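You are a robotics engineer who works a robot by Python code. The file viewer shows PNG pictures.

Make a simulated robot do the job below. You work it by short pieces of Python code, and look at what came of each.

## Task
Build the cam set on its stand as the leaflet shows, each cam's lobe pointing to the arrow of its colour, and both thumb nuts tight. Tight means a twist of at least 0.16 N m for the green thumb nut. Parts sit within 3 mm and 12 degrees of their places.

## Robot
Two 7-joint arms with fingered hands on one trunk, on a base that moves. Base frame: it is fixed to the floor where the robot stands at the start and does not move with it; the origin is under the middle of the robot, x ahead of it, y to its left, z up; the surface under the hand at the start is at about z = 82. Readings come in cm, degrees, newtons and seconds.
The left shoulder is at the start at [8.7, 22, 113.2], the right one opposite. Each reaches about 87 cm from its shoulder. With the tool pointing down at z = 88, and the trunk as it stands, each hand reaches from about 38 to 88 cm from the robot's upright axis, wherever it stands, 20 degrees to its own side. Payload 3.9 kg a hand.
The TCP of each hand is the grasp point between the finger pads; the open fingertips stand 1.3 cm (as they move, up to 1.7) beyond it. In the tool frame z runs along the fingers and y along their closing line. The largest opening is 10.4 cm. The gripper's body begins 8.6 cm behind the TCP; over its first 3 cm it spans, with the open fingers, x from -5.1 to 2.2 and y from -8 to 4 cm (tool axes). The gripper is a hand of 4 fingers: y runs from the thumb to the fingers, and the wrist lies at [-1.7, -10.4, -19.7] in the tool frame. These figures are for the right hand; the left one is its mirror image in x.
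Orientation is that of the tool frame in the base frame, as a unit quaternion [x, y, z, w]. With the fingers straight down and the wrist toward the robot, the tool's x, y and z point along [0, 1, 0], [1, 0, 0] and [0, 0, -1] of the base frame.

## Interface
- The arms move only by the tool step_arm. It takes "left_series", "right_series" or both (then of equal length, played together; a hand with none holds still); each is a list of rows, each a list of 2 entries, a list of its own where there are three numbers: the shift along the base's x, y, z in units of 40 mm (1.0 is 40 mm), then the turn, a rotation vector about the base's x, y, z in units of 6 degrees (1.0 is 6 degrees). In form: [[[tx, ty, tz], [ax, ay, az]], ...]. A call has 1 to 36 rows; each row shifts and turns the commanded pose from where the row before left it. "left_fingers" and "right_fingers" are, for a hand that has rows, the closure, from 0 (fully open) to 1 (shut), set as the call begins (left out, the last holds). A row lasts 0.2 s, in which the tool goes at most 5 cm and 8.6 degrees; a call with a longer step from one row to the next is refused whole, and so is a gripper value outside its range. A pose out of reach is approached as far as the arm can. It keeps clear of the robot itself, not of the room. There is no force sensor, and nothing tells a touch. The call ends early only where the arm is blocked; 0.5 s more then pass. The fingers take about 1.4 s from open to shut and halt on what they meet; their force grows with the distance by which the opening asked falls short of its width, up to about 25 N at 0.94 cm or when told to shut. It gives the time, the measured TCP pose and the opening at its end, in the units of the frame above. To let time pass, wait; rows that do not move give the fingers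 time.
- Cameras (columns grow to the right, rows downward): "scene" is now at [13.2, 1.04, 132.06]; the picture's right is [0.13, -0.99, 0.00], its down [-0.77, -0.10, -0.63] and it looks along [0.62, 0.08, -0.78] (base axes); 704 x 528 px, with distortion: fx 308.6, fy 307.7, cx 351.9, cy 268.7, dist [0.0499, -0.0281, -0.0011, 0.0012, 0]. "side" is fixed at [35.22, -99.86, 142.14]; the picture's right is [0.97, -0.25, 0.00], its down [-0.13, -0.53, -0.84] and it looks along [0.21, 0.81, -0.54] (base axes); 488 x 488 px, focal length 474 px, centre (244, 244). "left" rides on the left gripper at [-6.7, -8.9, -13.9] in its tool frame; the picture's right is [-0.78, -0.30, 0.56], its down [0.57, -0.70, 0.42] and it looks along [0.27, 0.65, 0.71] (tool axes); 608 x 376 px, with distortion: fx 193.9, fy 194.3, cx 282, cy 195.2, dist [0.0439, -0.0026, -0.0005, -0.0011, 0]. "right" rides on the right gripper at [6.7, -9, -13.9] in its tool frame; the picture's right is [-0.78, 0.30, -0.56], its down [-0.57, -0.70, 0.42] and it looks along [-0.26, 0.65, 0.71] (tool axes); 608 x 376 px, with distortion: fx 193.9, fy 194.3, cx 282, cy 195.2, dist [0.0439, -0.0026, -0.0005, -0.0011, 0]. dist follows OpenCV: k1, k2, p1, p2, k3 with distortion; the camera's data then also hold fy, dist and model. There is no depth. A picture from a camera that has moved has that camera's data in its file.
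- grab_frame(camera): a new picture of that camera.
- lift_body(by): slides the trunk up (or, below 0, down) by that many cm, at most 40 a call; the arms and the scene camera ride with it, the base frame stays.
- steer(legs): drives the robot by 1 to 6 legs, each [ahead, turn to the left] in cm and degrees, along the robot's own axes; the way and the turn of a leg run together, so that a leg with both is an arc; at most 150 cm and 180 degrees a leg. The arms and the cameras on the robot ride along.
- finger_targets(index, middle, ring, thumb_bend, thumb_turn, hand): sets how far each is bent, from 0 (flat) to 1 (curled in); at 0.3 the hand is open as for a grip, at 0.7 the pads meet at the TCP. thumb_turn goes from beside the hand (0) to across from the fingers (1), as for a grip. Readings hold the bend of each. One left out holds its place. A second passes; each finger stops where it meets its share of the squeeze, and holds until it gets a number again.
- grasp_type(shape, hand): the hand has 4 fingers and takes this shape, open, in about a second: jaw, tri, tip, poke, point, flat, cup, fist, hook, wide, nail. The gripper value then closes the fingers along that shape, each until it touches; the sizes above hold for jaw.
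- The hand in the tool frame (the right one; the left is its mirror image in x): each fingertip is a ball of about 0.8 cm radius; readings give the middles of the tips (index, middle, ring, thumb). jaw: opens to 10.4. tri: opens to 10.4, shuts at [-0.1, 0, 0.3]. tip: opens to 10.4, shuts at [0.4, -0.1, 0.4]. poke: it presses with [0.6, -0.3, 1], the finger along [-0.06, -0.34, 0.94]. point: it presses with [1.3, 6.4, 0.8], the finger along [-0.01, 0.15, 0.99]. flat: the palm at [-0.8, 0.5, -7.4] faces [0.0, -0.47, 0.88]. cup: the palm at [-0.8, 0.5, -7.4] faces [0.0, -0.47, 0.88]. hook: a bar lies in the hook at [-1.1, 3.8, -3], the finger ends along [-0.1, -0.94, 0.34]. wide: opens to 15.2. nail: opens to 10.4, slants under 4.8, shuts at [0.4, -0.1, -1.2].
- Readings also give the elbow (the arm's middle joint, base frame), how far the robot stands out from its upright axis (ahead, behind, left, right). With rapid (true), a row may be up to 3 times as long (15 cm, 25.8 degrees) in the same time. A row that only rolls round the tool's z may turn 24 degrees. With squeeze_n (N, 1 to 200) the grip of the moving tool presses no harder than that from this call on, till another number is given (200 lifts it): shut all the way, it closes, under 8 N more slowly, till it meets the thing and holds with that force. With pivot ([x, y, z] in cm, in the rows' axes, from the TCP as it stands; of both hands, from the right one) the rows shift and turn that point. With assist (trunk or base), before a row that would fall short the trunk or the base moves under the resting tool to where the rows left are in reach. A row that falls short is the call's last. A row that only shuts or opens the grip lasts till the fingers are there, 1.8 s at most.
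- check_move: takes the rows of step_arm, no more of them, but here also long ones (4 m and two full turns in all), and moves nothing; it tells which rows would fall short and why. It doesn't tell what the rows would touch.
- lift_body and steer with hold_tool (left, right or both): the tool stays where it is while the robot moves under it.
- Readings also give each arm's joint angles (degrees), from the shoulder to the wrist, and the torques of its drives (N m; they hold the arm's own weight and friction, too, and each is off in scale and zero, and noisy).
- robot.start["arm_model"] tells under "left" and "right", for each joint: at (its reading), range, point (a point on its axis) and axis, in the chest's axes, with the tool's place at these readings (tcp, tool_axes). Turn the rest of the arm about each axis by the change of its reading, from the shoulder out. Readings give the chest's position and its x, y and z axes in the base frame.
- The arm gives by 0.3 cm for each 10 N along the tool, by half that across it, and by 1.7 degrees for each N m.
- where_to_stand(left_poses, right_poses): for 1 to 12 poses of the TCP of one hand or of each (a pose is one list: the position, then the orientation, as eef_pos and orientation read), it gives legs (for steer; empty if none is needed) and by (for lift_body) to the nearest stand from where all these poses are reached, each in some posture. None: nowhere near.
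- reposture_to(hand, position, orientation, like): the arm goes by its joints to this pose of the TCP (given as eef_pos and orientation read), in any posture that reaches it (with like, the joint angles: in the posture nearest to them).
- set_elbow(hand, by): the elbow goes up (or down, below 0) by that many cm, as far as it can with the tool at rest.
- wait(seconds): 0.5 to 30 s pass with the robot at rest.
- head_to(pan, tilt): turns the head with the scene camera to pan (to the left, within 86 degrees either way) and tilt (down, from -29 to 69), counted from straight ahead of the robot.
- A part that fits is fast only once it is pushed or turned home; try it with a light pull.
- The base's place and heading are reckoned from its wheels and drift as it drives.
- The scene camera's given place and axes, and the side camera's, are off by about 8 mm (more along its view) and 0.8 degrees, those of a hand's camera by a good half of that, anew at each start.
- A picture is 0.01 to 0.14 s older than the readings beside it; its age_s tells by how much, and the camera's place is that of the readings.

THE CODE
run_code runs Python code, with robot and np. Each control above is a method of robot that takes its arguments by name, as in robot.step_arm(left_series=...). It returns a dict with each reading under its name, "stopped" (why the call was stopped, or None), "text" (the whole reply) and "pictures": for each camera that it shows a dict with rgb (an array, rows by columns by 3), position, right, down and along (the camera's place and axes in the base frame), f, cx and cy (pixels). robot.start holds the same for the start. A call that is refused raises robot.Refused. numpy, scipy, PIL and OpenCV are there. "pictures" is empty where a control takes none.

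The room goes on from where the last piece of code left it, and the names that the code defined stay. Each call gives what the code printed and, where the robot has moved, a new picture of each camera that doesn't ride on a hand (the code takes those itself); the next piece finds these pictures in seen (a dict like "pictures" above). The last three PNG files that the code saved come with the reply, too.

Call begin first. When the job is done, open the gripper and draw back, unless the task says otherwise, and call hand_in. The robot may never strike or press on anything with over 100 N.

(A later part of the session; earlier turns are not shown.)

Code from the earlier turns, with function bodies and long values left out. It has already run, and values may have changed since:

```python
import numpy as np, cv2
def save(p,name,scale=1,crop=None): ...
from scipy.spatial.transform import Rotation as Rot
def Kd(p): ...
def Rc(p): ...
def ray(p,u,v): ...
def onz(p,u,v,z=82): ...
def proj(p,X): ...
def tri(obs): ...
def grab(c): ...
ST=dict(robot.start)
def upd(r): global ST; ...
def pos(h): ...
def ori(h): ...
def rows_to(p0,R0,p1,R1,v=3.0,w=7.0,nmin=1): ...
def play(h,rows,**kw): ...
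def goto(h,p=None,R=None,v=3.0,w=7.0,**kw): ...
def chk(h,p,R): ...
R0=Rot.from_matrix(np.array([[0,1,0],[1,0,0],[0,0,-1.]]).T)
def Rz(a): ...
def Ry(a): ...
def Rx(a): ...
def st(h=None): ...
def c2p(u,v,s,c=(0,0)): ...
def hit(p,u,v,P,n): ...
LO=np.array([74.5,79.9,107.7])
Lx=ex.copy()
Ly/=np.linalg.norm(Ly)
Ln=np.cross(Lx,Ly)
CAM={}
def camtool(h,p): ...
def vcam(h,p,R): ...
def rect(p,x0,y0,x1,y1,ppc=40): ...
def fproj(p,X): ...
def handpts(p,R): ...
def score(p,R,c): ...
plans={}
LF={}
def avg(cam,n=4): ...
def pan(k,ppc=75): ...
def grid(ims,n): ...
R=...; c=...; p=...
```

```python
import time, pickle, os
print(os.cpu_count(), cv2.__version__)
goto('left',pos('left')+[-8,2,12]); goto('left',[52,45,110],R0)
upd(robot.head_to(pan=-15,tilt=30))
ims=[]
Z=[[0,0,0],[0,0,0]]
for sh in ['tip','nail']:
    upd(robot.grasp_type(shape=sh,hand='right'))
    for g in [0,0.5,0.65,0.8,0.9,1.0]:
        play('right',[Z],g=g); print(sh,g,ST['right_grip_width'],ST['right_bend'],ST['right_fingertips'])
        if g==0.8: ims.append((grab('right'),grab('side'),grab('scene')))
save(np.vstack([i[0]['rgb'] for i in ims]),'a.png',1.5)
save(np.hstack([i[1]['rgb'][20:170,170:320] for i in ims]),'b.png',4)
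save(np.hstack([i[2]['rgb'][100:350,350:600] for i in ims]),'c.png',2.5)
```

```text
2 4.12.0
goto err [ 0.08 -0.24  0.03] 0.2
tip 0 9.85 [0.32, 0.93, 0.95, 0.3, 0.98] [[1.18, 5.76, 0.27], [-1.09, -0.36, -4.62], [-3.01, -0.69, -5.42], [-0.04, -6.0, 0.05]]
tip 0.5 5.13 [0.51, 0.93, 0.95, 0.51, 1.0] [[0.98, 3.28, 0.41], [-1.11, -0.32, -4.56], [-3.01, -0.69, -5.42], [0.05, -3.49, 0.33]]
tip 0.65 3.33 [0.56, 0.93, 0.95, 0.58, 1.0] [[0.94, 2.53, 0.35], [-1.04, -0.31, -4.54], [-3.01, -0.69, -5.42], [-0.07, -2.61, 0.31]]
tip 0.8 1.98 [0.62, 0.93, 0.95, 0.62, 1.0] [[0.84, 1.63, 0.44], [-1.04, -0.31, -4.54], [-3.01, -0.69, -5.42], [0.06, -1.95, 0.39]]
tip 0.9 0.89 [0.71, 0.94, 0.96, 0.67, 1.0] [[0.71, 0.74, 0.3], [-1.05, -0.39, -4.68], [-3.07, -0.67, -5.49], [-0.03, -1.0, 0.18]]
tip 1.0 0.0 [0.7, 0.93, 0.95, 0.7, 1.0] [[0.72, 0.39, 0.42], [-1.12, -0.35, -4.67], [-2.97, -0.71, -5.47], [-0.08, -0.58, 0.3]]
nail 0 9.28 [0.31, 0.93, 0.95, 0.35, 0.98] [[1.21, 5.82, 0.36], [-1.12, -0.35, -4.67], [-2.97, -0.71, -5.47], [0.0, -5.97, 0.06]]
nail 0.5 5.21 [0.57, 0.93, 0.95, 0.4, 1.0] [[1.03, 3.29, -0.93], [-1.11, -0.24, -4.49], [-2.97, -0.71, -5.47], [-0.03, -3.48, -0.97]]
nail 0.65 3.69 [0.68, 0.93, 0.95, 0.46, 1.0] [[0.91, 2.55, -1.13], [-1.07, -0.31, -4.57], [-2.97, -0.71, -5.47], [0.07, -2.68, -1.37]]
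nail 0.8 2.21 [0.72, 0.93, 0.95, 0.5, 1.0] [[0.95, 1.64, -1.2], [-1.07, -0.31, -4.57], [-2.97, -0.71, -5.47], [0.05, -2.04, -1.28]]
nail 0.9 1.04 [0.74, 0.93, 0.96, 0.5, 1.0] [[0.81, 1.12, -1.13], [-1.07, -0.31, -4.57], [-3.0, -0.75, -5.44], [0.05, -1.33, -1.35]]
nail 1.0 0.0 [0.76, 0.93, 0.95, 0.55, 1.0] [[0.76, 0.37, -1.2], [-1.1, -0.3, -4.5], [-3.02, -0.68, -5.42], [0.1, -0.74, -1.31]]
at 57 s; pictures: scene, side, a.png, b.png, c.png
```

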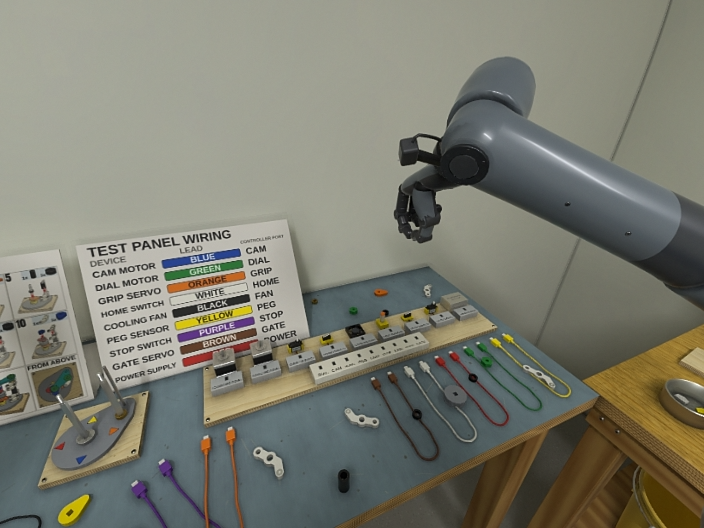

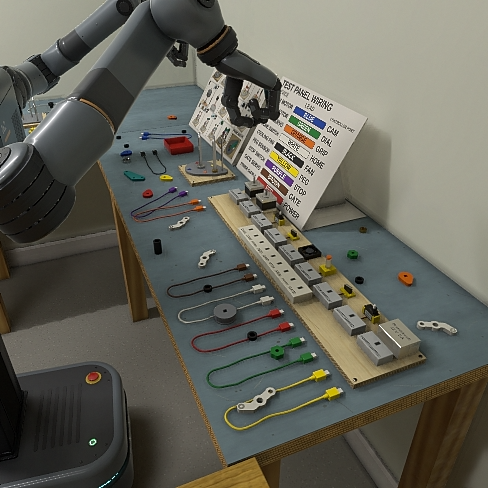

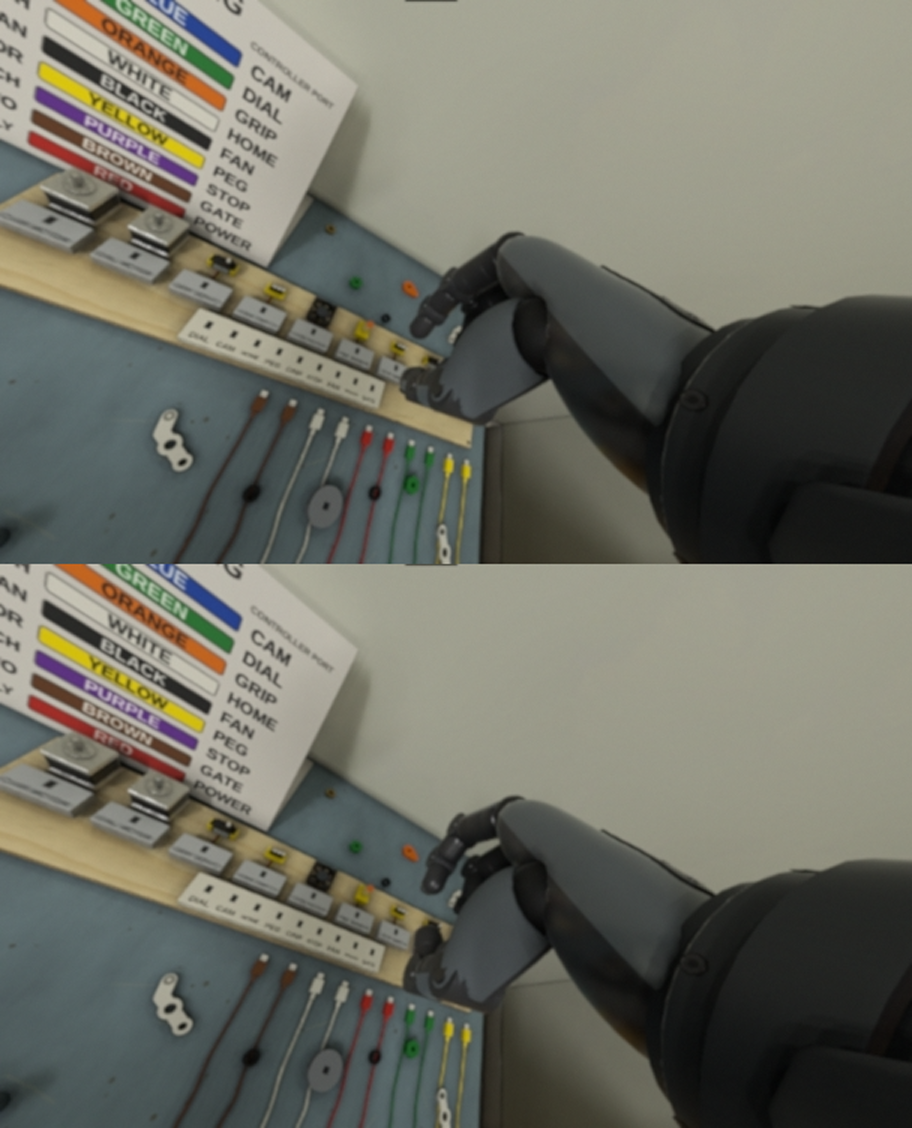

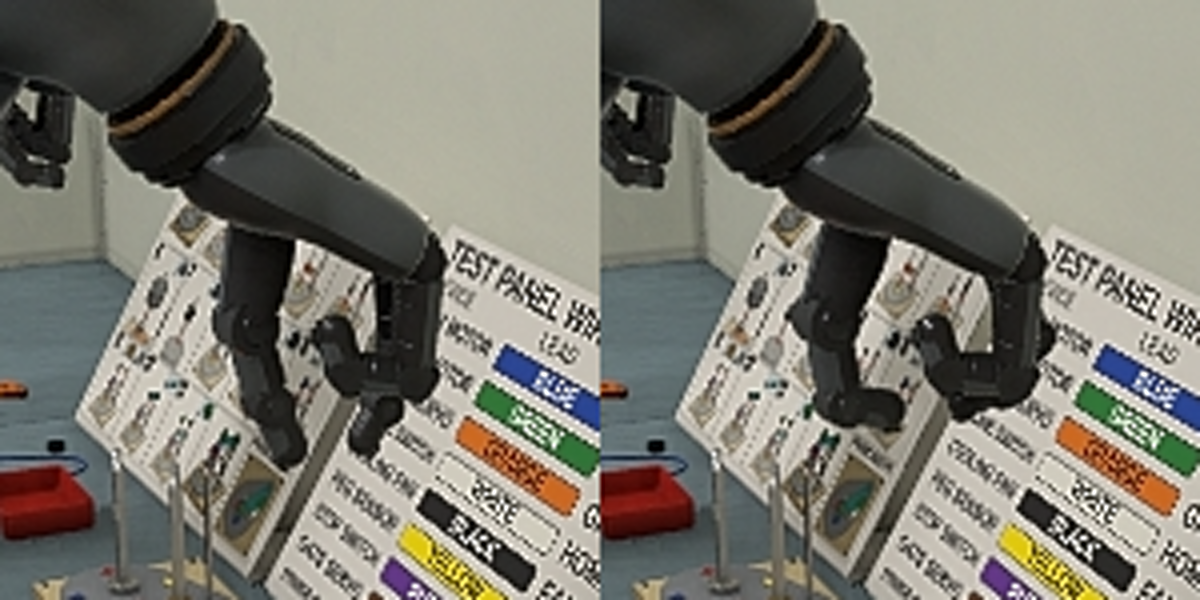

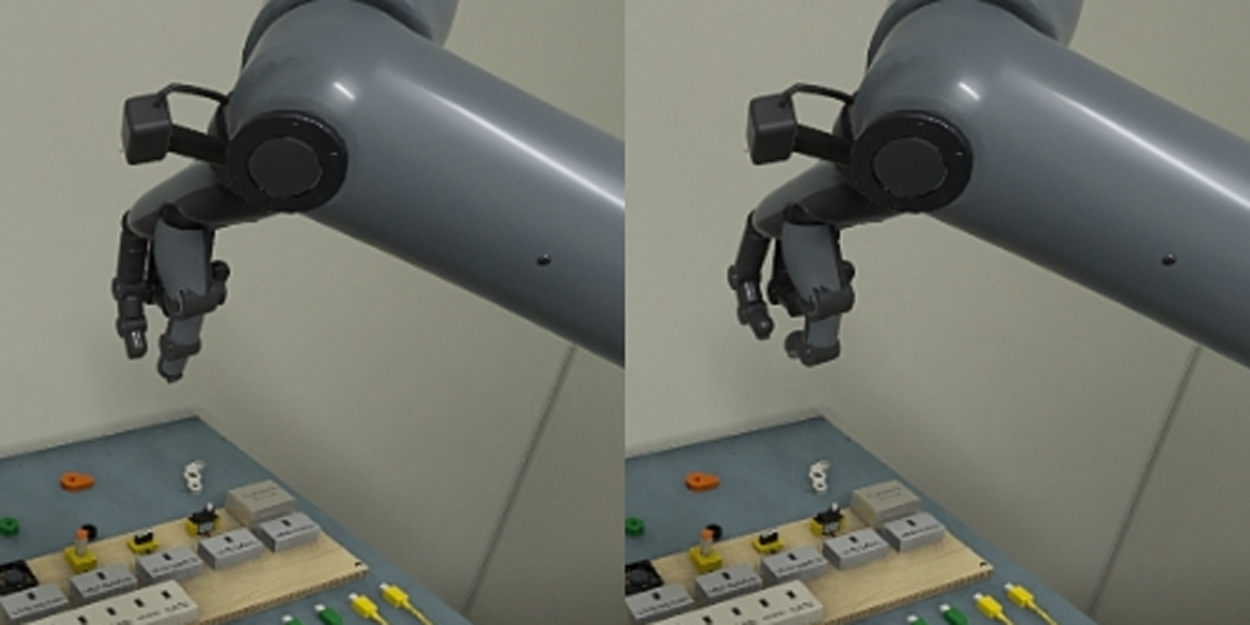

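```python
def snap(h,n=2):
    q=avg(h,n); q['h']=h; q['tp']=pos(h).copy(); q['tR']=ori(h); q['base']=tuple(ST['robot x, y, heading']); q['tips']=np.array(ST[h+'_fingertips']); return q
play('right',[Z],g=0.9)
VR=[]
poses=[([56,-22,108],0,0,0),([58,-14,102],0,0,0),([60,-8,98],15,0,0),([60,-2,98],35,0,0),([60,4,100],55,0,0),([58,10,102],75,0,0),([60,10,100],55,0,-15),([60,6,98],30,-15,-15),([60,4,98],10,-20,0),([58,0,98],-10,-20,10),([58,-4,98],-30,-10,10),([56,-4,100],-30,0,-10),([56,4,102],-10,5,-20),([56,12,102],10,0,0),([54,18,102],30,-10,0)]
for p,y,pi,ro in poses:
    R=Rz(y)*Ry(pi)*Rx(ro)*R0
    t=chk('right',p,R)
    if not t.startswith('every'): print(p,y,t[:200]); continue
    goto('right',p,R); VR.append(snap('right'))
st()
save(grid([v['rgb'] for v in VR[::2]],3),'a.png',0.8)
```

```text
left [ 52.16  44.89 110.12] [ 0.71  0.71 -0.    0.  ] w 0.0 q [13.2, 80.4, 19.4, 111.5, 78.3, -88.9, 21.3] elb [13.01, 50.47, 109.66]
right [ 53.94  17.86 101.97] [0.5  0.86 0.08 0.04] w 0.98 q [94.0, 32.0, -78.5, 106.9, 50.8, -66.0, 75.9] elb [37.86, -25.16, 118.48]
base [-0.32, 0.23, 0.2] chest [-0.02, -0.07, 112.43] t 76.0
at 76 s; pictures: scene, side, a.png
```

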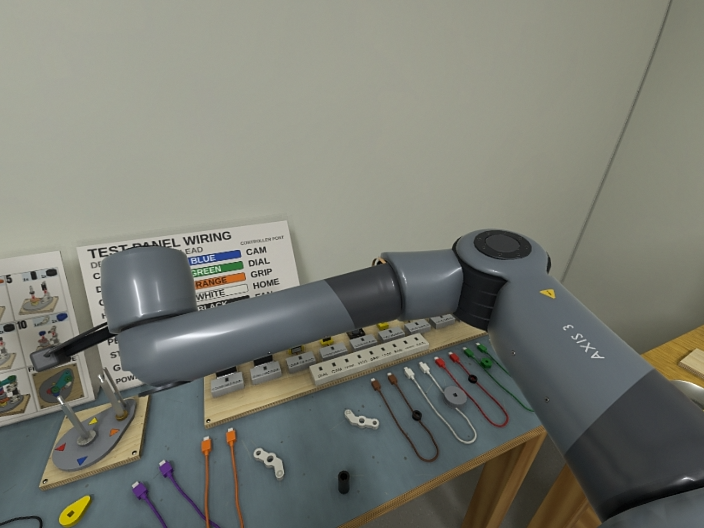

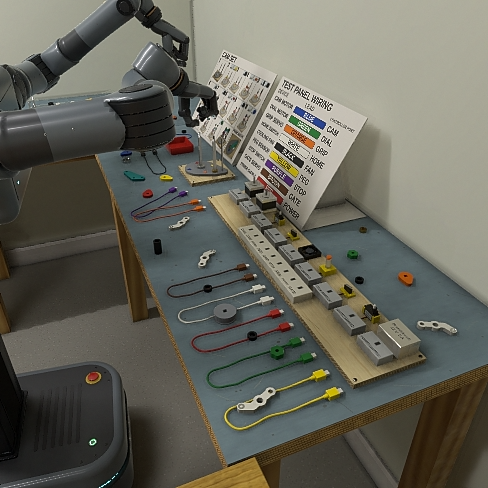

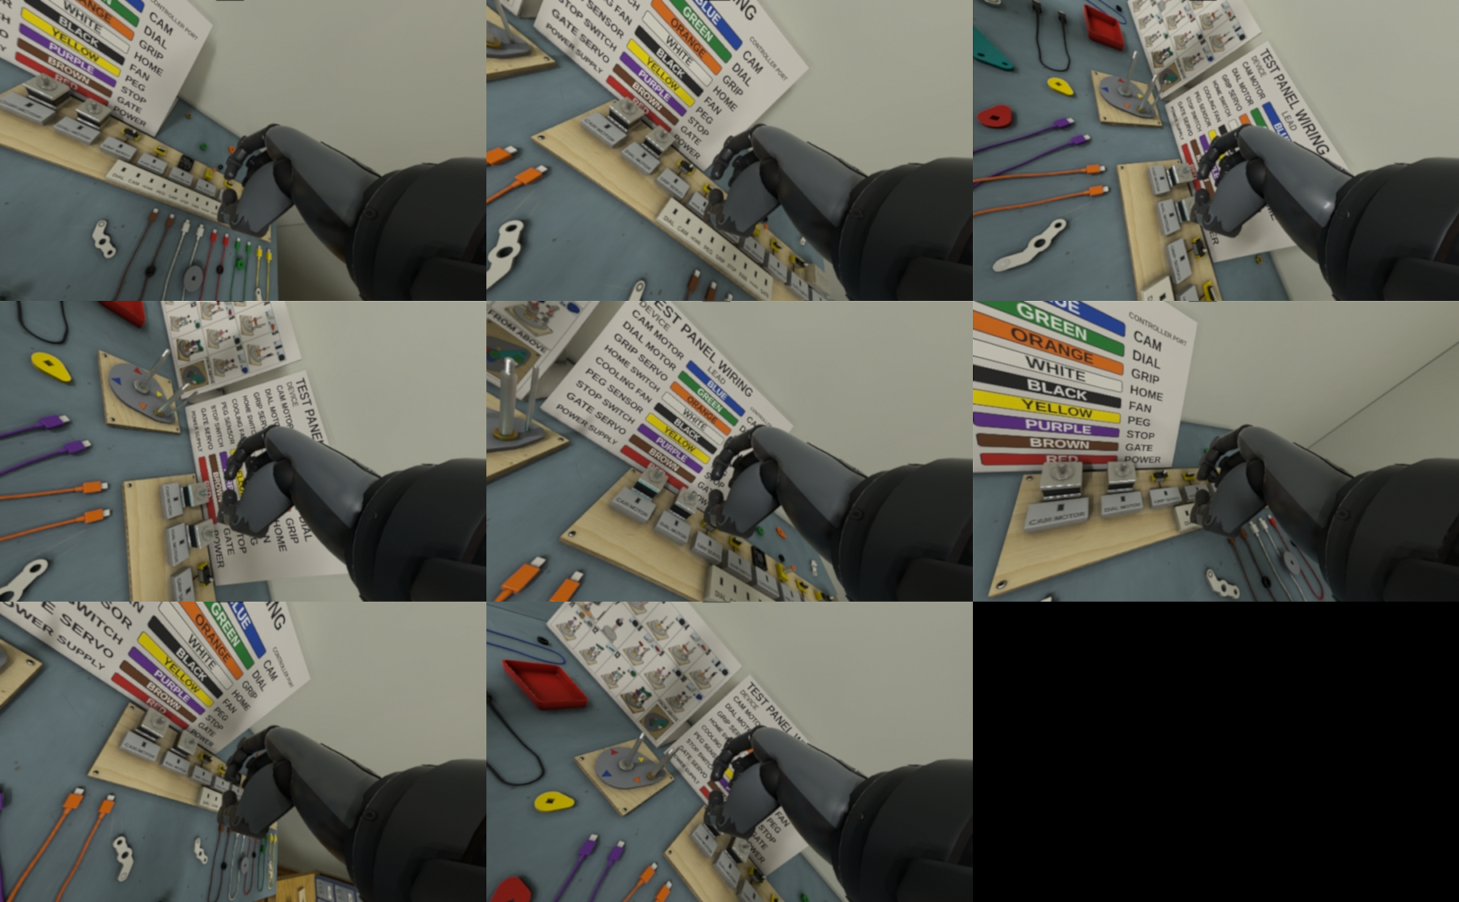

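```python
goto('right',[55,-5,108],Rz(20)*R0); goto('right',[50,-32,108],R0)
upd(robot.grasp_type(shape='nail',hand='left')); play('left',[Z],g=0.9)
VL=[]
poses=[([54,50,104],0,0,0),([56,42,103],0,-10,0),([56,38,103],-20,-10,0),([56,34,103],-45,0,0),([57,28,103],-70,0,0),([58,22,102],-55,0,15),([58,20,101],-30,-15,15),([60,18,99],-10,-20,0),([60,16,99],10,-20,-10),([58,18,100],30,-10,-10),([56,22,103],30,0,10),([56,16,103],10,5,20),([58,10,102],-10,0,0),([54,30,104],10,-10,0)]
for p,y,pi,ro in poses:
    R=Rz(y)*Ry(pi)*Rx(ro)*R0
    t=chk('left',p,R)
    if not t.startswith('every'): print(p,y,t[:200]); continue
    goto('left',p,R); VL.append(snap('left'))
goto('left',[48,58,108],R0)
VS=[]
for pa,ti in [(-30,45),(-10,50),(10,35),(35,45),(15,50)]:
    upd(robot.head_to(pan=pa,tilt=ti)); q=avg('scene',2); q['h']='scene'; VS.append(q)
D1=avg('side',3); D1['h']='side'
st()
save(grid([v['rgb'] for v in VL[::2]],3),'a.png',0.8)
```

```text
goto err [-0.03 -0.08 -0.32] 0.33
goto err [-0.23 -0.15  0.04] 0.26
goto err [0.26 0.11 0.12] 0.35
left [ 47.76  57.89 108.01] [0.71 0.71 0.   0.  ] w 0.98 q [56.5, 125.0, -57.3, 99.8, 120.7, -53.4, -6.5] elb [4.34, 47.82, 126.45]
right [ 49.86 -32.04 108.1 ] [ 0.71  0.71 -0.   -0.  ] w 0.98 q [80.4, 115.0, -64.6, 134.7, 90.2, -61.9, 46.0] elb [7.88, -48.8, 124.33]
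base [-0.32, 0.23, 0.2] chest [-0.02, -0.03, 112.58] t 111.4
at 111 s; pictures: scene, side, a.png
```

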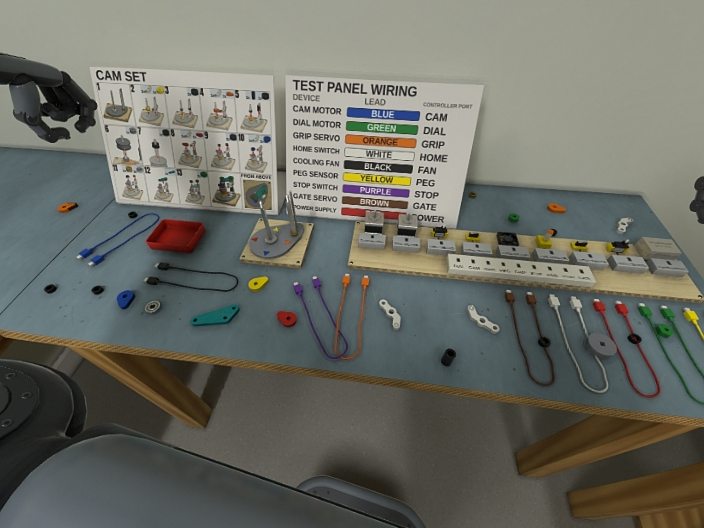

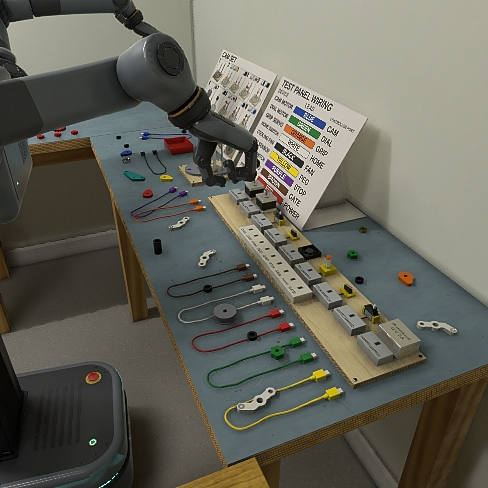

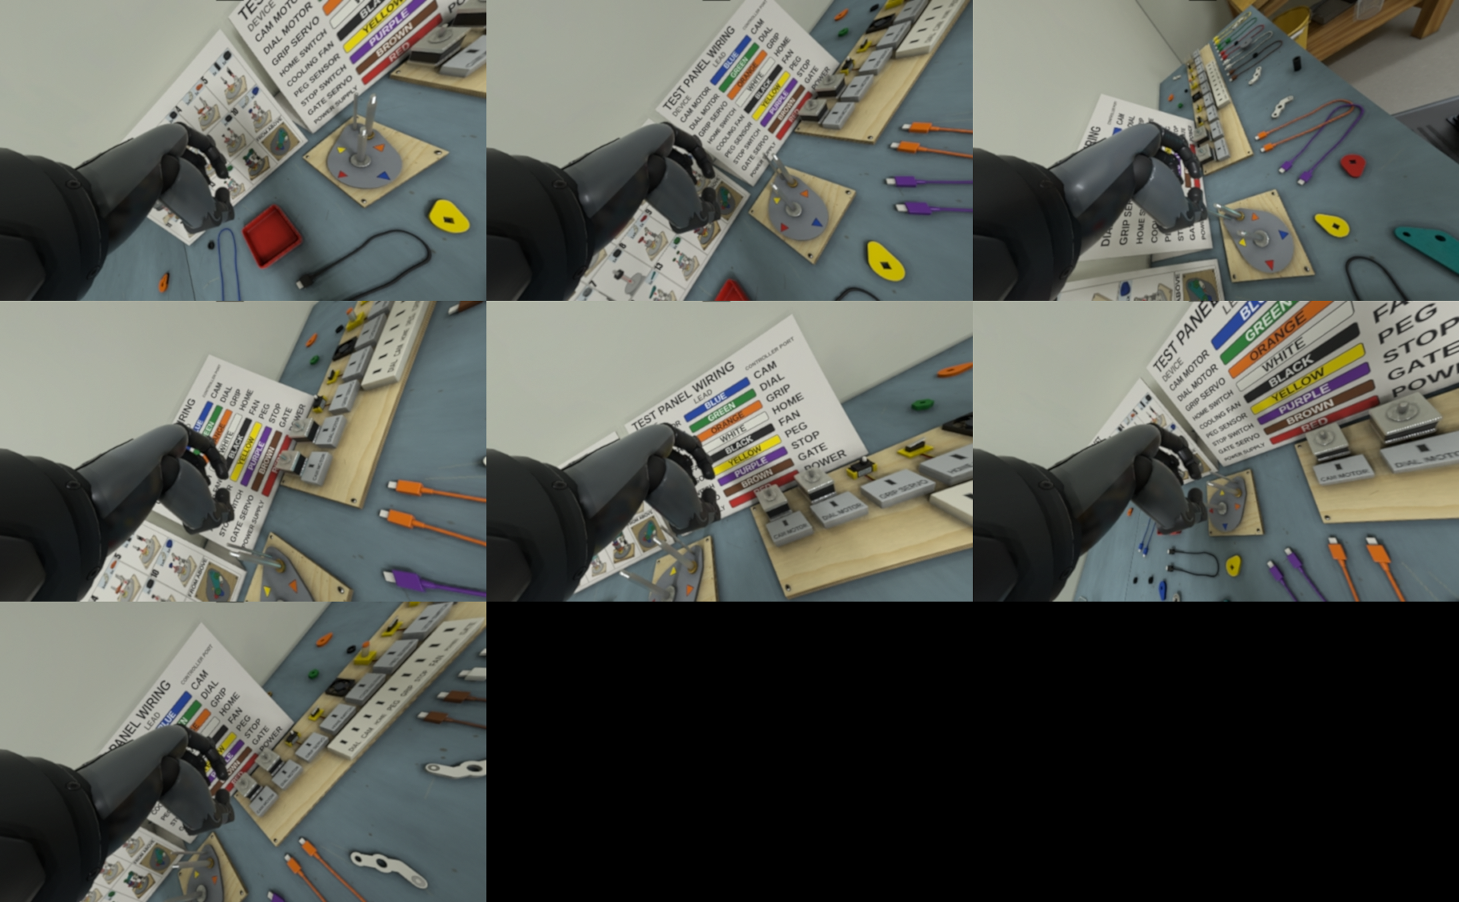

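```python
from scipy.optimize import least_squares
from scipy.sparse import lil_matrix
DEL={k:np.zeros(6) for k in ['left','right','scene','side']}
def cor(p,d=None):
    # corrected camera: mount error in the camera's own axes
    if p.get('cor'): return p
    d=DEL[p['h']] if d is None else d
    M=Rc(p); q=dict(p); q['position']=np.array(p['position'])+M@d[:3]; M=M@Rot.from_rotvec(d[3:],degrees=True).as_matrix()
    q['right'],q['down'],q['along']=M.T; q['cor']=True; return q
def ortho(p,O,ax,ay,w,h,ppc,mask=False):
    X,Y=np.meshgrid(np.arange(int(w*ppc))/ppc,np.arange(int(h*ppc))/ppc)
    P=np.array(O)+X.reshape(-1,1)*np.array(ax)+Y.reshape(-1,1)*np.array(ay)
    uv=fproj(p,P).reshape(X.shape+(2,)).astype(np.float32)
    Xc=(P-p['position'])@Rc(p); bad=((Xc[:,2]<0.3*np.linalg.norm(Xc,axis=1))).reshape(X.shape); uv[bad]=-10
    im=cv2.remap(p['rgb'],uv[...,0],uv[...,1],cv2.INTER_CUBIC)
    if mask:
        m=np.ones(p['rgb'].shape[:2],np.uint8); m[:4]=0;m[-3:]=0;m[:,:3]=0;m[:,-3:]=0
        if p['h']=='left': cv2.fillPoly(m,[np.array([[0,175],[90,190],[225,140],[300,195],[310,270],[245,295],[190,270],[110,376],[0,376]])],0)
        if p['h']=='right': cv2.fillPoly(m,[np.array([[608,185],[470,200],[340,145],[270,200],[260,280],[330,295],[380,270],[440,376],[608,376]])],0)
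        return im,cv2.remap(m,uv[...,0],uv[...,1],cv2.INTER_NEAREST)
    return im
views=VR+VL+VS+[D1]
planes=[(LO,Lx,Ly,88,30),(np.array([75,72,82.4]),np.array([0,-1.,0]),np.array([-1.,0,0]),110,45)]
def match(search=1.6,ppc=10,hw=14):
    obs=[];P=[]
    for ip,(O,ax,ay,w,h) in enumerate(planes):
        ors=[ortho(cor(v),O,ax,ay,w,h,ppc,True) for v in views]
        G=[cv2.GaussianBlur(o[0].astype(np.float32),(0,0),1.2) for o in ors]
        ri=len(views)-2; g=G[ri].mean(2)
        fs=cv2.goodFeaturesToTrack(g,220,0.02,14,mask=ors[ri][1],blockSize=11)[:,0].astype(int); s=int(search*ppc)
        for x,y in fs:
            if min(x,y)<hw+s or x>g.shape[1]-hw-s-1 or y>g.shape[0]-hw-s-1: continue
            X=O+ax*x/ppc+ay*y/ppc
            if ip==1 and (X-LO)@Ln>-2: continue
            T=G[ri][y-hw:y+hw+1,x-hw:x+hw+1]; ob=[]
            for i,v in enumerate(views):
                sl=np.s_[y-hw-s:y+hw+s+1,x-hw-s:x+hw+s+1]
                if ors[i][1][y-hw-4:y+hw+5,x-hw-4:x+hw+5].min()==0: continue
                c=cv2.matchTemplate(G[i][sl],T,cv2.TM_CCOEFF_NORMED); _,m,_,(a,b)=cv2.minMaxLoc(c)
                if m<0.88 or min(a,b)==0 or max(a,b)==2*s: continue
                da=0.5*(c[b,a-1]-c[b,a+1])/(c[b,a-1]-2*m+c[b,a+1]); db=0.5*(c[b-1,a]-c[b+1,a])/(c[b-1,a]-2*m+c[b+1,a])
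                uv=fproj(cor(v),X+ax*(a+da-s)/ppc+ay*(b+db-s)/ppc)[0]; ob.append((i,len(P),*uv))
            if len(ob)>=4: obs+=ob; P.append(X)
    return np.array(obs),np.array(P)
t0=time.time(); obs,P=match(); print(len(obs),len(P),np.bincount(obs[:,0].astype(int)),time.time()-t0)
names=['left','right','scene','side']
def ba(obs,P,sv=(0.04,0.08)):
    vi=obs[:,0].astype(int);pi=obs[:,1].astype(int);nv=len(views)
    def f(x):
        D=x[:24].reshape(4,6);E=x[24:24+6*nv].reshape(nv,6);PP=x[24+6*nv:].reshape(-1,3);r=np.zeros((len(obs),2))
        for i,v in enumerate(views):
            m=vi==i
            if m.any(): r[m]=fproj(cor(v,D[names.index(v['h'])]+E[i]),PP[pi[m]])-obs[m,2:]
        return np.r_[r.ravel()/0.3,(E/np.array([sv[0]]*3+[sv[1]]*3)).ravel(),(D/0.8).ravel()]
    x0=np.r_[np.concatenate([DEL[n] for n in names]),np.zeros(6*nv),P.ravel()]
    S=lil_matrix((2*len(obs)+6*nv+24,len(x0)),dtype=int)
    for k,(i,j) in enumerate(zip(vi,pi)):
        c=names.index(views[i]['h']); S[2*k:2*k+2,6*c:6*c+6]=1;S[2*k:2*k+2,24+6*i:30+6*i]=1;S[2*k:2*k+2,24+6*nv+3*j:27+6*nv+3*j]=1
    for k in range(6*nv): S[2*len(obs)+k,24+k]=1
    for k in range(24): S[2*len(obs)+6*nv+k,k]=1
    from scipy.optimize._numdiff import approx_derivative,group_columns
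    from scipy.sparse import diags
    from scipy.sparse.linalg import spsolve
    S=S.tocsr();gr=group_columns(S);x=x0
    for it in range(12):
        r=f(x);J=approx_derivative(f,x,method='2-point',abs_step=1e-5,sparsity=(S,gr)); w=np.ones(len(r)); n=2*len(obs)
        e=np.linalg.norm(r[:n].reshape(-1,2),axis=1); w[:n]=np.repeat(1/(1+(e/(2 if it>3 else 8))**2),2)
        H=(J.T@diags(w)@J).tocsc(); x=x-spsolve(H+diags(np.ones(len(x))*1e-3).tocsc(),J.T@(w*r))
    print('median px',np.median(e)*0.3,'90%',np.percentile(e,90)*.3)
    C=np.linalg.inv(H.toarray()); print('sd',np.sqrt(np.diag(C))[:24].reshape(4,6))
    return x[:24].reshape(4,6),x[24:24+6*nv].reshape(nv,6),x[24+6*nv:].reshape(-1,3)
D,E,PP=ba(obs,P); print(D,E.std(0),time.time()-t0)
for n,d in zip(names,D): DEL[n]=d
```

```text
4003 297 [ 87  82  97 107 110  80  87  97 104 120  62  39  70 103 100  78 103 131  86  27  48  77  81  73  98  99  87  96 122 188 255 296 282 297 134] 56.844016790390015
median px 0.07563599102050939 90% 0.2553458873296877
sd [[0.03 0.03 0.04 0.04 0.04 0.04]
 [0.03 0.03 0.04 0.04 0.04 0.04]
 [0.04 0.05 0.05 0.05 0.05 0.05]
 [0.13 0.13 0.12 0.1  0.1  0.09]]
[[ 0.26 -0.16 -1.18  0.07 -0.62 -0.37]
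 [-0.06 -0.46 -0.92 -0.35  0.05 -0.22]
 [ 0.54  0.37 -1.18  0.29 -0.04 -0.59]
 [-0.21  0.33 -0.33  0.1   0.12  0.04]] [0.04 0.03 0.05 0.05 0.06 0.05] 62.65391564369202
at 111 s; pictures: none, as the robot has not moved
```

```python
def fitplane(Q):
    for i in range(5):
        c=Q.mean(0);n=np.linalg.svd(Q-c)[2][2];e=(Q-c)@n;Q=Q[np.abs(e)<2.5*e.std()]
    return c,n,e.std()
m=np.abs((PP-LO)@Ln)<2; print(fitplane(PP[m&(PP[:,1]>38)&(PP[:,2]>86)]),fitplane(PP[m&(PP[:,1]<33)&(PP[:,2]>88)]))
print(np.sort(PP[~m][:,2]).round(1))
obs,P=match(search=1.0)
def ba2(obs,P,sv=(0.04,0.08),intr=1e-4):
    vi=obs[:,0].astype(int);pi=obs[:,1].astype(int);nv=len(views);NC=36
    def f(x):
        D=x[:NC].reshape(4,9);E=x[NC:NC+6*nv].reshape(nv,6);PP=x[NC+6*nv:].reshape(-1,3);r=np.zeros((len(obs),2))
        for i,v in enumerate(views):
            m=vi==i;d=D[names.index(v['h'])];q=cor(v,d[:6]+E[i]);q['fy']=q.get('fy',q['f'])+d[6];q['f']=q['f']+d[6];q['cx']=q['cx']+d[7];q['cy']=q['cy']+d[8]
            if m.any(): r[m]=fproj(q,PP[pi[m]])-obs[m,2:]
        return np.r_[r.ravel()/0.2,(E/np.array([sv[0]]*3+[sv[1]]*3)).ravel(),(D/np.array([.8]*6+[intr]*3)).ravel()]
    x=np.r_[np.concatenate([np.r_[DEL[n],0,0,0] for n in names]),np.zeros(6*nv),P.ravel()]
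    S=lil_matrix((2*len(obs)+6*nv+NC,len(x)),dtype=int)
    for k,(i,j) in enumerate(zip(vi,pi)):
        c=names.index(views[i]['h']); S[2*k:2*k+2,9*c:9*c+9]=1;S[2*k:2*k+2,NC+6*i:NC+6+6*i]=1;S[2*k:2*k+2,NC+6*nv+3*j:NC+3+6*nv+3*j]=1
    for k in range(6*nv): S[2*len(obs)+k,NC+k]=1
    for k in range(NC): S[2*len(obs)+6*nv+k,k]=1
    from scipy.optimize._numdiff import approx_derivative,group_columns
    from scipy.sparse import diags
    from scipy.sparse.linalg import spsolve
    S=S.tocsr();gr=group_columns(S)
    for it in range(12):
        r=f(x);J=approx_derivative(f,x,method='2-point',abs_step=1e-5,sparsity=(S,gr)); w=np.ones(len(r)); n=2*len(obs)
        e=np.linalg.norm(r[:n].reshape(-1,2),axis=1); w[:n]=np.repeat(1/(1+(e/(1.5 if it>3 else 8))**2),2)
        H=(J.T@diags(w)@J).tocsc(); x=x-spsolve(H+diags(np.ones(len(x))*1e-3).tocsc(),J.T@(w*r))
    print('median px',np.median(e)*0.2,'90%',np.percentile(e,90)*.2)
    return x[:NC].reshape(4,9),x[NC:NC+6*nv].reshape(nv,6),x[NC+6*nv:].reshape(-1,3)
Da,Ea,Pa=ba2(obs,P); print(Da,Ea.std(0))
Db,Eb,Pb=ba2(obs,P,intr=3); print(Db,Eb.std(0))
```

```text
(array([69.93, 55.18, 95.16]), array([ 0.85,  0.15, -0.5 ]), np.float64(0.036528364866190786)) (array([77.32, 16.4 , 96.01]), array([ 0.86,  0.13, -0.5 ]), np.float64(0.010094922918044601))
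[82.1 82.1 82.1 82.1 82.3 82.3 82.4 82.5 82.5 82.5 82.6 82.6 82.6 82.6 82.6 82.6 82.6 82.6 82.6 82.6 82.6 82.6 82.6 82.6 82.6 82.6 82.6 82.6 82.7
 82.7 82.7 82.7 82.7 82.7 82.7 82.7 82.7 82.7 82.7 82.8 82.9 83.1 83.1 83.1 83.1 83.4 83.4 83.4 83.4 83.4 83.4 83.5 83.5 83.5 83.5 83.5 83.5 83.5
 83.5 83.7 83.8 83.8 83.9 84.  84.  84.1 84.1 84.2 84.2 84.3 84.4 84.4 84.4 84.4 84.4 84.5 84.5 84.5 84.5 84.5 84.5 84.6 84.6 84.8 84.8 84.8 84.8
 84.8 84.8 84.8 84.8 84.8 84.8 84.8 84.8 84.8 84.8 84.9 84.9 84.9 84.9 84.9 84.9 84.9 84.9 84.9 84.9 84.9 84.9 84.9 84.9 84.9 84.9 84.9 84.9 84.9
 85.1 85.2 85.3 86.1]
median px 0.06425904924381969 90% 0.18298093785261002
[[ 0.24 -0.15 -1.19  0.09 -0.6  -0.36 -0.   -0.   -0.  ]
 [-0.06 -0.48 -0.93 -0.38  0.06 -0.21  0.   -0.   -0.  ]
 [ 0.52  0.3  -1.2   0.25 -0.03 -0.6  -0.   -0.   -0.  ]
 [-0.49  0.46 -0.43  0.14  0.23  0.03 -0.    0.   -0.  ]] [0.04 0.04 0.05 0.05 0.06 0.05]
median px 0.05575147103688593 90% 0.16698817992309853
[[ 0.19 -0.2  -1.21  0.13 -0.64 -0.36 -0.08 -0.41 -0.42]
 [-0.12 -0.5  -0.92 -0.34  0.08 -0.21 -0.05 -0.32 -0.28]
 [ 0.45  0.25 -1.27  0.27 -0.04 -0.6   0.14 -0.38 -0.37]
 [-0.47  0.44 -0.29  0.19  0.29  0.03 -0.71  0.53 -0.54]] [0.04 0.04 0.04 0.05 0.06 0.06]
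at 111 s; pictures: none, as the robot has not moved
```

```python
def cor(p,d=None):
    if p.get('cor'): return p
    d=DEL[p['h']] if d is None else d
    M=Rc(p); q=dict(p); q['position']=np.array(p['position'])+M@d[:3]; M=M@Rot.from_rotvec(d[3:],degrees=True).as_matrix()
    q['right'],q['down'],q['along']=M.T; q['cor']=True; q['cx']=p['cx']-0.5; q['cy']=p['cy']-0.5; return q
Da,Ea,Pa=ba2(obs,P,sv=(0.08,0.15)); print(Da[:,:6],Ea[:29].std(0),Ea[29:])
for n,d in zip(names,Da): DEL[n]=d[:6]
MAP=Pa.copy(); VC=[cor(v,DEL[v['h']]+e) for v,e in zip(views,Ea)]
for h,V in (('right',VR),('left',VL)):
    o=[(v['tR'].inv().apply(v['position']-v['tp']),(v['tR'].inv()*Rot.from_matrix(Rc(v)))) for v in V]
    print(h,np.mean([a for a,b in o],0),np.std([a for a,b in o],0))
    CAM[h]=(np.mean([a for a,b in o],0),Rot.concatenate([b for a,b in o]).mean().as_matrix())
def mark(p,pts,scale,crop,col=(255,0,0),r=3):
    im=p['rgb'][crop[1]:crop[3],crop[0]:crop[2]]; im=cv2.resize(im,None,fx=scale,fy=scale,interpolation=cv2.INTER_CUBIC)
    if len(pts):
        for u,v in fproj(p,pts): cv2.circle(im,(int(round((u-crop[0]+.5)*scale-.5)),int(round((v-crop[1]+.5)*scale-.5))),r,col,-1)
    return im
a=np.linspace(0,2*np.pi,24)
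def ball(p,c,r):
    d=c-p['position'];d/=np.linalg.norm(d);e1=np.cross(d,[0.3,0.1,1]);e1/=np.linalg.norm(e1);e2=np.cross(d,e1);return c+r*(np.outer(np.cos(a),e1)+np.outer(np.sin(a),e2))
ims=[]
for v in (VR[4],VL[5]):
    q=cor(v);T=v['tp']+v['tR'].apply(v['tips']); ims.append(mark(q,np.vstack([ball(q,T[0],.8),ball(q,T[3],.8)]),6,(235,165,335,285),r=1))
save(np.hstack(ims),'a.png')
```

```text
median px 0.0569205687204398 90% 0.16615628303441965
[[ 0.18 -0.2  -1.23  0.15 -0.66 -0.35]
 [-0.16 -0.53 -0.92 -0.32  0.09 -0.21]
 [ 0.42  0.23 -1.25  0.27 -0.03 -0.59]
 [-0.46  0.49 -0.47  0.2   0.16  0.02]] [0.05 0.05 0.05 0.06 0.06 0.07] [[ 0.    0.03 -0.02  0.01  0.03 -0.04]
 [ 0.02  0.01  0.01 -0.   -0.   -0.02]
 [-0.01  0.01 -0.02  0.    0.   -0.  ]
 [ 0.   -0.03  0.01  0.   -0.02  0.03]
 [-0.01 -0.01  0.   -0.   -0.01  0.01]
 [-0.    0.   -0.    0.01  0.01  0.  ]]
right [  6.74  -9.01 -13.9 ] [0.1  0.06 0.07]
left [ -6.68  -8.86 -13.85] [0.09 0.06 0.1 ]
at 111 s; pictures: a.png
```

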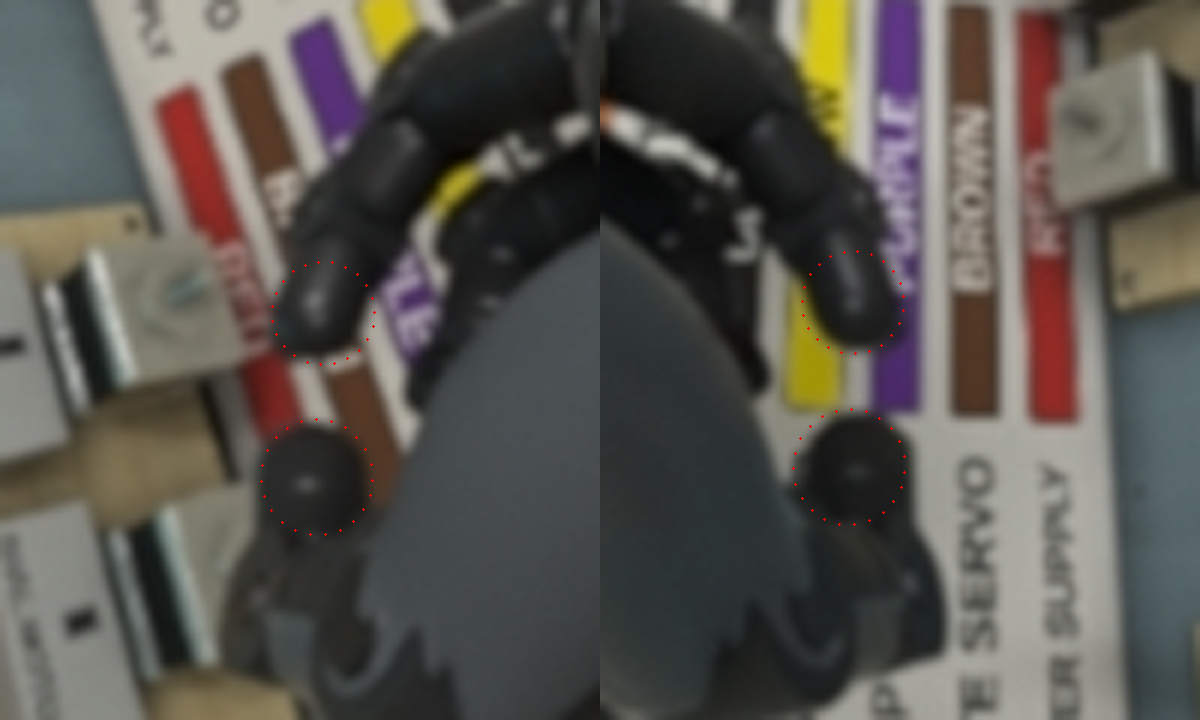

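```python
def top(p,x0,x1,y0,y1,z,ppc,gridstep=None):
    # picture with +x up, +y left
    im=ortho(p,[x1,y1,z],[0,-1.,0],[-1.,0,0],y1-y0,x1-x0,ppc).copy()
    if gridstep:
        for x in np.arange(np.ceil(x0/gridstep)*gridstep,x1,gridstep):
            v=int(round((x1-x)*ppc)); cv2.line(im,(0,v),(8,v),(255,255,0),1); cv2.putText(im,'%g'%x,(9,v+4),0,0.4,(255,255,0),1)
        for y in np.arange(np.ceil(y0/gridstep)*gridstep,y1,gridstep):
            u=int(round((y1-y)*ppc)); cv2.line(im,(u,0),(u,8),(255,255,0),1); cv2.putText(im,'%g'%y,(u-8,20),0,0.4,(255,255,0),1)
    return im
save(top(VC[-2],20,100,-62,92,82.5,10,10),'a.png')
ims=[]
c=np.array([59,31,89.])
sel=[5,14,15,17,18,19,20,27]
for i in sel:
    u,v=fproj(VC[i],c)[0].astype(int); u=np.clip(u,75,533);v=np.clip(v,75,301); print(i,(u-75,v-75)); ims.append(mark(VC[i],[],2.5,(u-75,v-75,u+75,v+75)))
save(grid(ims,4),'b.png')
```

```text
5 (np.int64(185), np.int64(80))
14 (np.int64(132), np.int64(114))
15 (np.int64(363), np.int64(88))
17 (np.int64(284), np.int64(153))
18 (np.int64(247), np.int64(160))
19 (np.int64(248), np.int64(211))
20 (np.int64(269), np.int64(226))
27 (np.int64(155), np.int64(226))
at 111 s; pictures: a.png, b.png
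```

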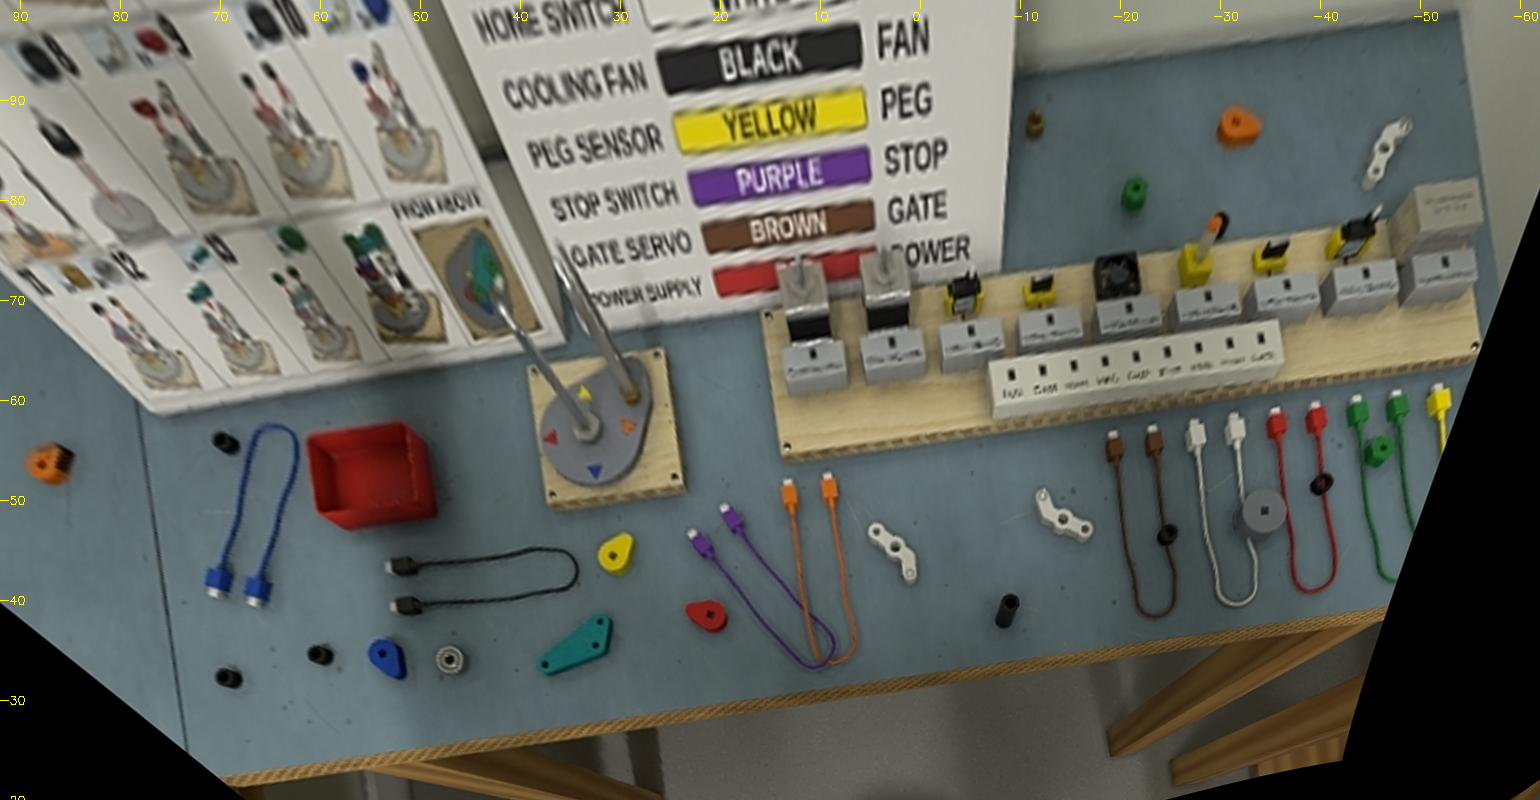

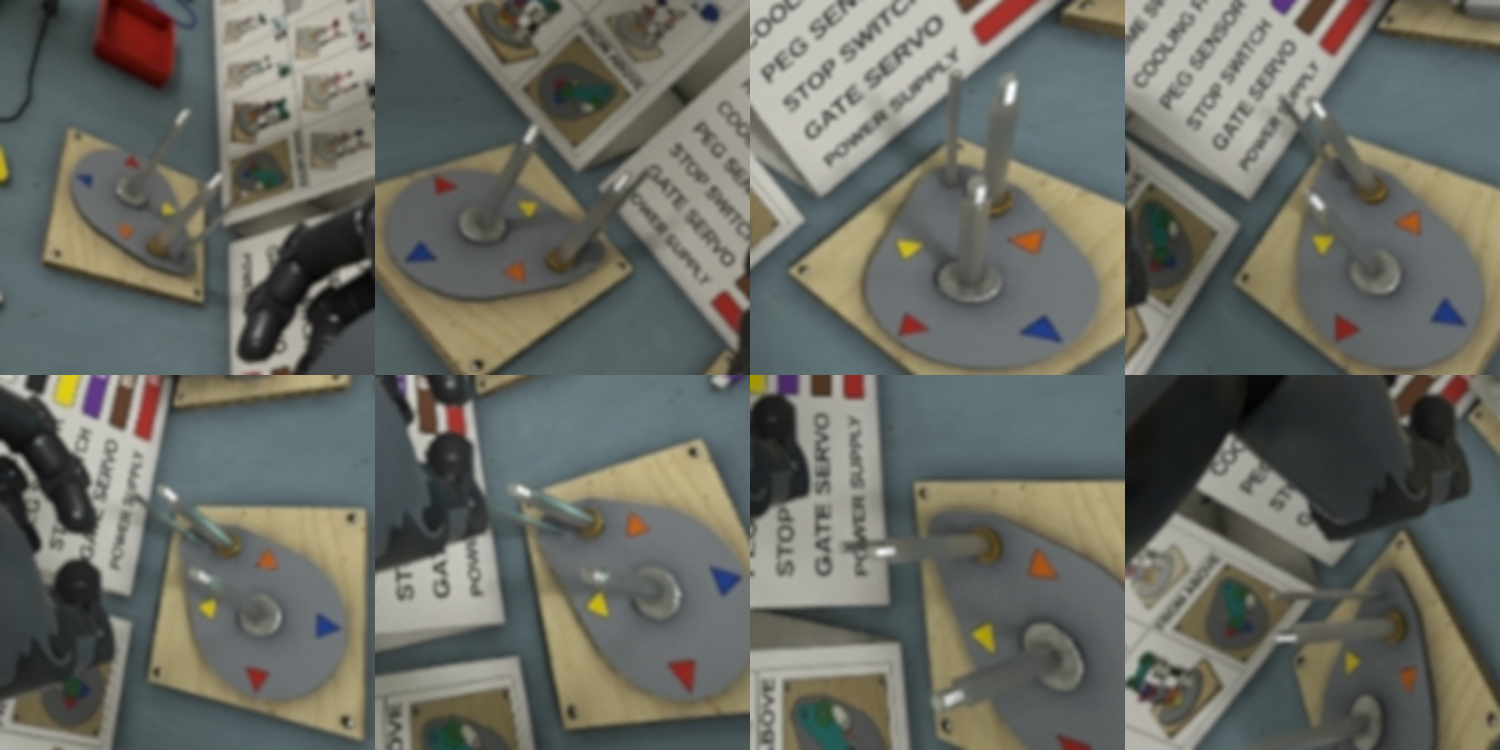

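```python
AM=robot.start['arm_model']
def fk(h,q,full=False):
    m=AM[h];R=np.eye(3);t=np.zeros(3);Js=[]
    for i in range(7):
        a=np.array(m['axis'][i]);a=a/np.linalg.norm(a);p=np.array(m['point'][i]); Js.append((R@p+t,R@a))
        th=np.radians(q[i]-m['at'][i]);K=np.array([[0,-a[2],a[1]],[a[2],0,-a[0]],[-a[1],a[0],0]]);Ri=np.eye(3)+np.sin(th)*K+(1-np.cos(th))*K@K
        t=t+R@(p-Ri@p);R=R@Ri
    P=R@np.array(m['tcp'])+t;RR=R@np.array(m['tool_axes']).T
    return (P,RR,Js) if full else (P,RR)
for h in('left','right'):
    P_,R_=fk(h,ST[h+'_joint angles']);A=np.array(ST['chest axes']).T;print(A@P_+ST['chest position']-pos(h),(Rot.from_matrix(A@R_)*ori(h).inv()).as_rotvec(degrees=True))
def ik(h,p,R,base=None,cz=None,q0=None,mg=6):
    base=ST['robot x, y, heading'] if base is None else base; cz=ST['chest position'][2] if cz is None else cz
    B=Rz(base[2]); pc=B.inv().apply(np.array(p,float)-[base[0],base[1],cz]); Rt=(B.inv()*R).as_matrix()
    rg=np.array(AM[h]['range']);lo=rg[:,0]+mg;hi=rg[:,1]-mg; lo[3]=25; q=np.clip(np.array(AM[h]['at'] if q0 is None else q0,float),lo,hi)
    for it in range(80):
        P,RR,Js=fk(h,q,True); e=np.r_[pc-P,15*Rot.from_matrix(Rt@RR.T).as_rotvec()]
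        if np.linalg.norm(e)<0.03: break
        J=np.array([np.r_[np.cross(a,P-o),15*a] for o,a in Js]).T
        for k in range(3):
            dq=J.T@np.linalg.solve(J@J.T+1.0*np.eye(6),e); bl=((q<=lo+1e-6)&(dq<0))|((q>=hi-1e-6)&(dq>0))
            if not bl.any(): break
            J[:,bl]=0
        dq=np.degrees(dq); dq*=min(1,15/np.abs(dq).max()); q=np.clip(q+dq,lo,hi)
    return q,np.linalg.norm(e),Js[3][0]+[0,0,cz]
def yawrange(h,p,base=None,cz=None,T=None):
    out=''
    for y in range(-120,181,15):
        yy=y if h=='right' else -y
        q,e,el=ik(h,p,Rz(yy)*R0*(T if T else Rot.identity()),base,cz); out+='#' if e<0.1 else ('|' if y%90==0 else '.')
    return out
print(' '*30+'-120 ... 180 inward yaw, step 15')
for base in [(-3,21,9),(-6,24,9),(0,22,15),(-8,22,9)]:
  for cz in (112,120):
    print(base,cz)
    for nm,h,p in [('stand','right',(58,31,94)),('stand','left',(58,31,94)),('red','right',(38.5,21,82.5)),('teal','right',(35,34,82.5)),('blue','left',(34,53,82.5)),('lev2','right',(48,-14,82.5)),('sp2','left',(56,69,82.5))]:
        print('%-10s%-10s'%(nm,h),yawrange(h,p,base,cz))
```

```text
[0.04 0.   0.06] [-0.   -0.05  0.08]
[ 0.05 -0.05  0.02] [-0.02 -0.19  0.13]
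                              -120 ... 180 inward yaw, step 15
(-3, 21, 9) 112
stand     right      ..#################.|
stand     left       ##################..|
red       right      ..#..##.#############
teal      right      ..|#..###############
blue      left       ..|.###.|.##########|
lev2      right      .####################
sp2       left       ##############|.....|
(-3, 21, 9) 120
stand     right      ..################..|
stand     left       #################...|
red       right      ..|..################
teal      right      ..|..################
blue      left       ..##################|
lev2      right      .####################
sp2       left       #############.|.....|
(-6, 24, 9) 112
stand     right      ..################..|
code21:25: RuntimeWarning: divide by zero encountered in scalar divide
  dq=np.degrees(dq); dq*=min(1,15/np.abs(dq).max()); q=np.clip(q+dq,lo,hi)
stand     left       ..##############....|
red       right      ..|..################
teal      right      ..|#.################
blue      left       ..#..###############|
lev2      right      #####################
sp2       left       #############.|.....|
(-6, 24, 9) 120
stand     right      ..################..|
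stand     left       ..##############....|
red       right      ..|.#################
teal      right      ..|..################
blue      left       ..##################|
lev2      right      #####################
sp2       left       .###########..|.....|
(0, 22, 15) 112
stand     right      .####################
stand     left       ##################..|
red       right      ..|.....#.....|######
teal      right      ..|#...##############
blue      left       ..|.##..|..#########|
lev2      right      .###..###############
sp2       left       ##############|.....|
(0, 22, 15) 120
stand     right      .####################
stand     left       #################...|
red       right      ..|...###############
teal      right      ..|...###############
blue      left       ..##################|
lev2      right      .########.###########
sp2       left       #############.|.....|
(-8, 22, 9) 112
stand     right      ..|##############...|
stand     left       ..#############.....|
red       right      ..|..################
teal      right      ..##.################
blue      left       ..##################|
lev2      right      #####################
sp2       left       .###########..|.....|
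(-8, 22, 9) 120
stand     right      ..|##############...|
stand     left       ..#############.....|
red       right      ..|.#################
teal      right      ..|..################
blue      left       ..##################|
lev2      right      #####################
sp2       left       .##########...|.....|
at 111 s; pictures: none, as the robot has not moved
```

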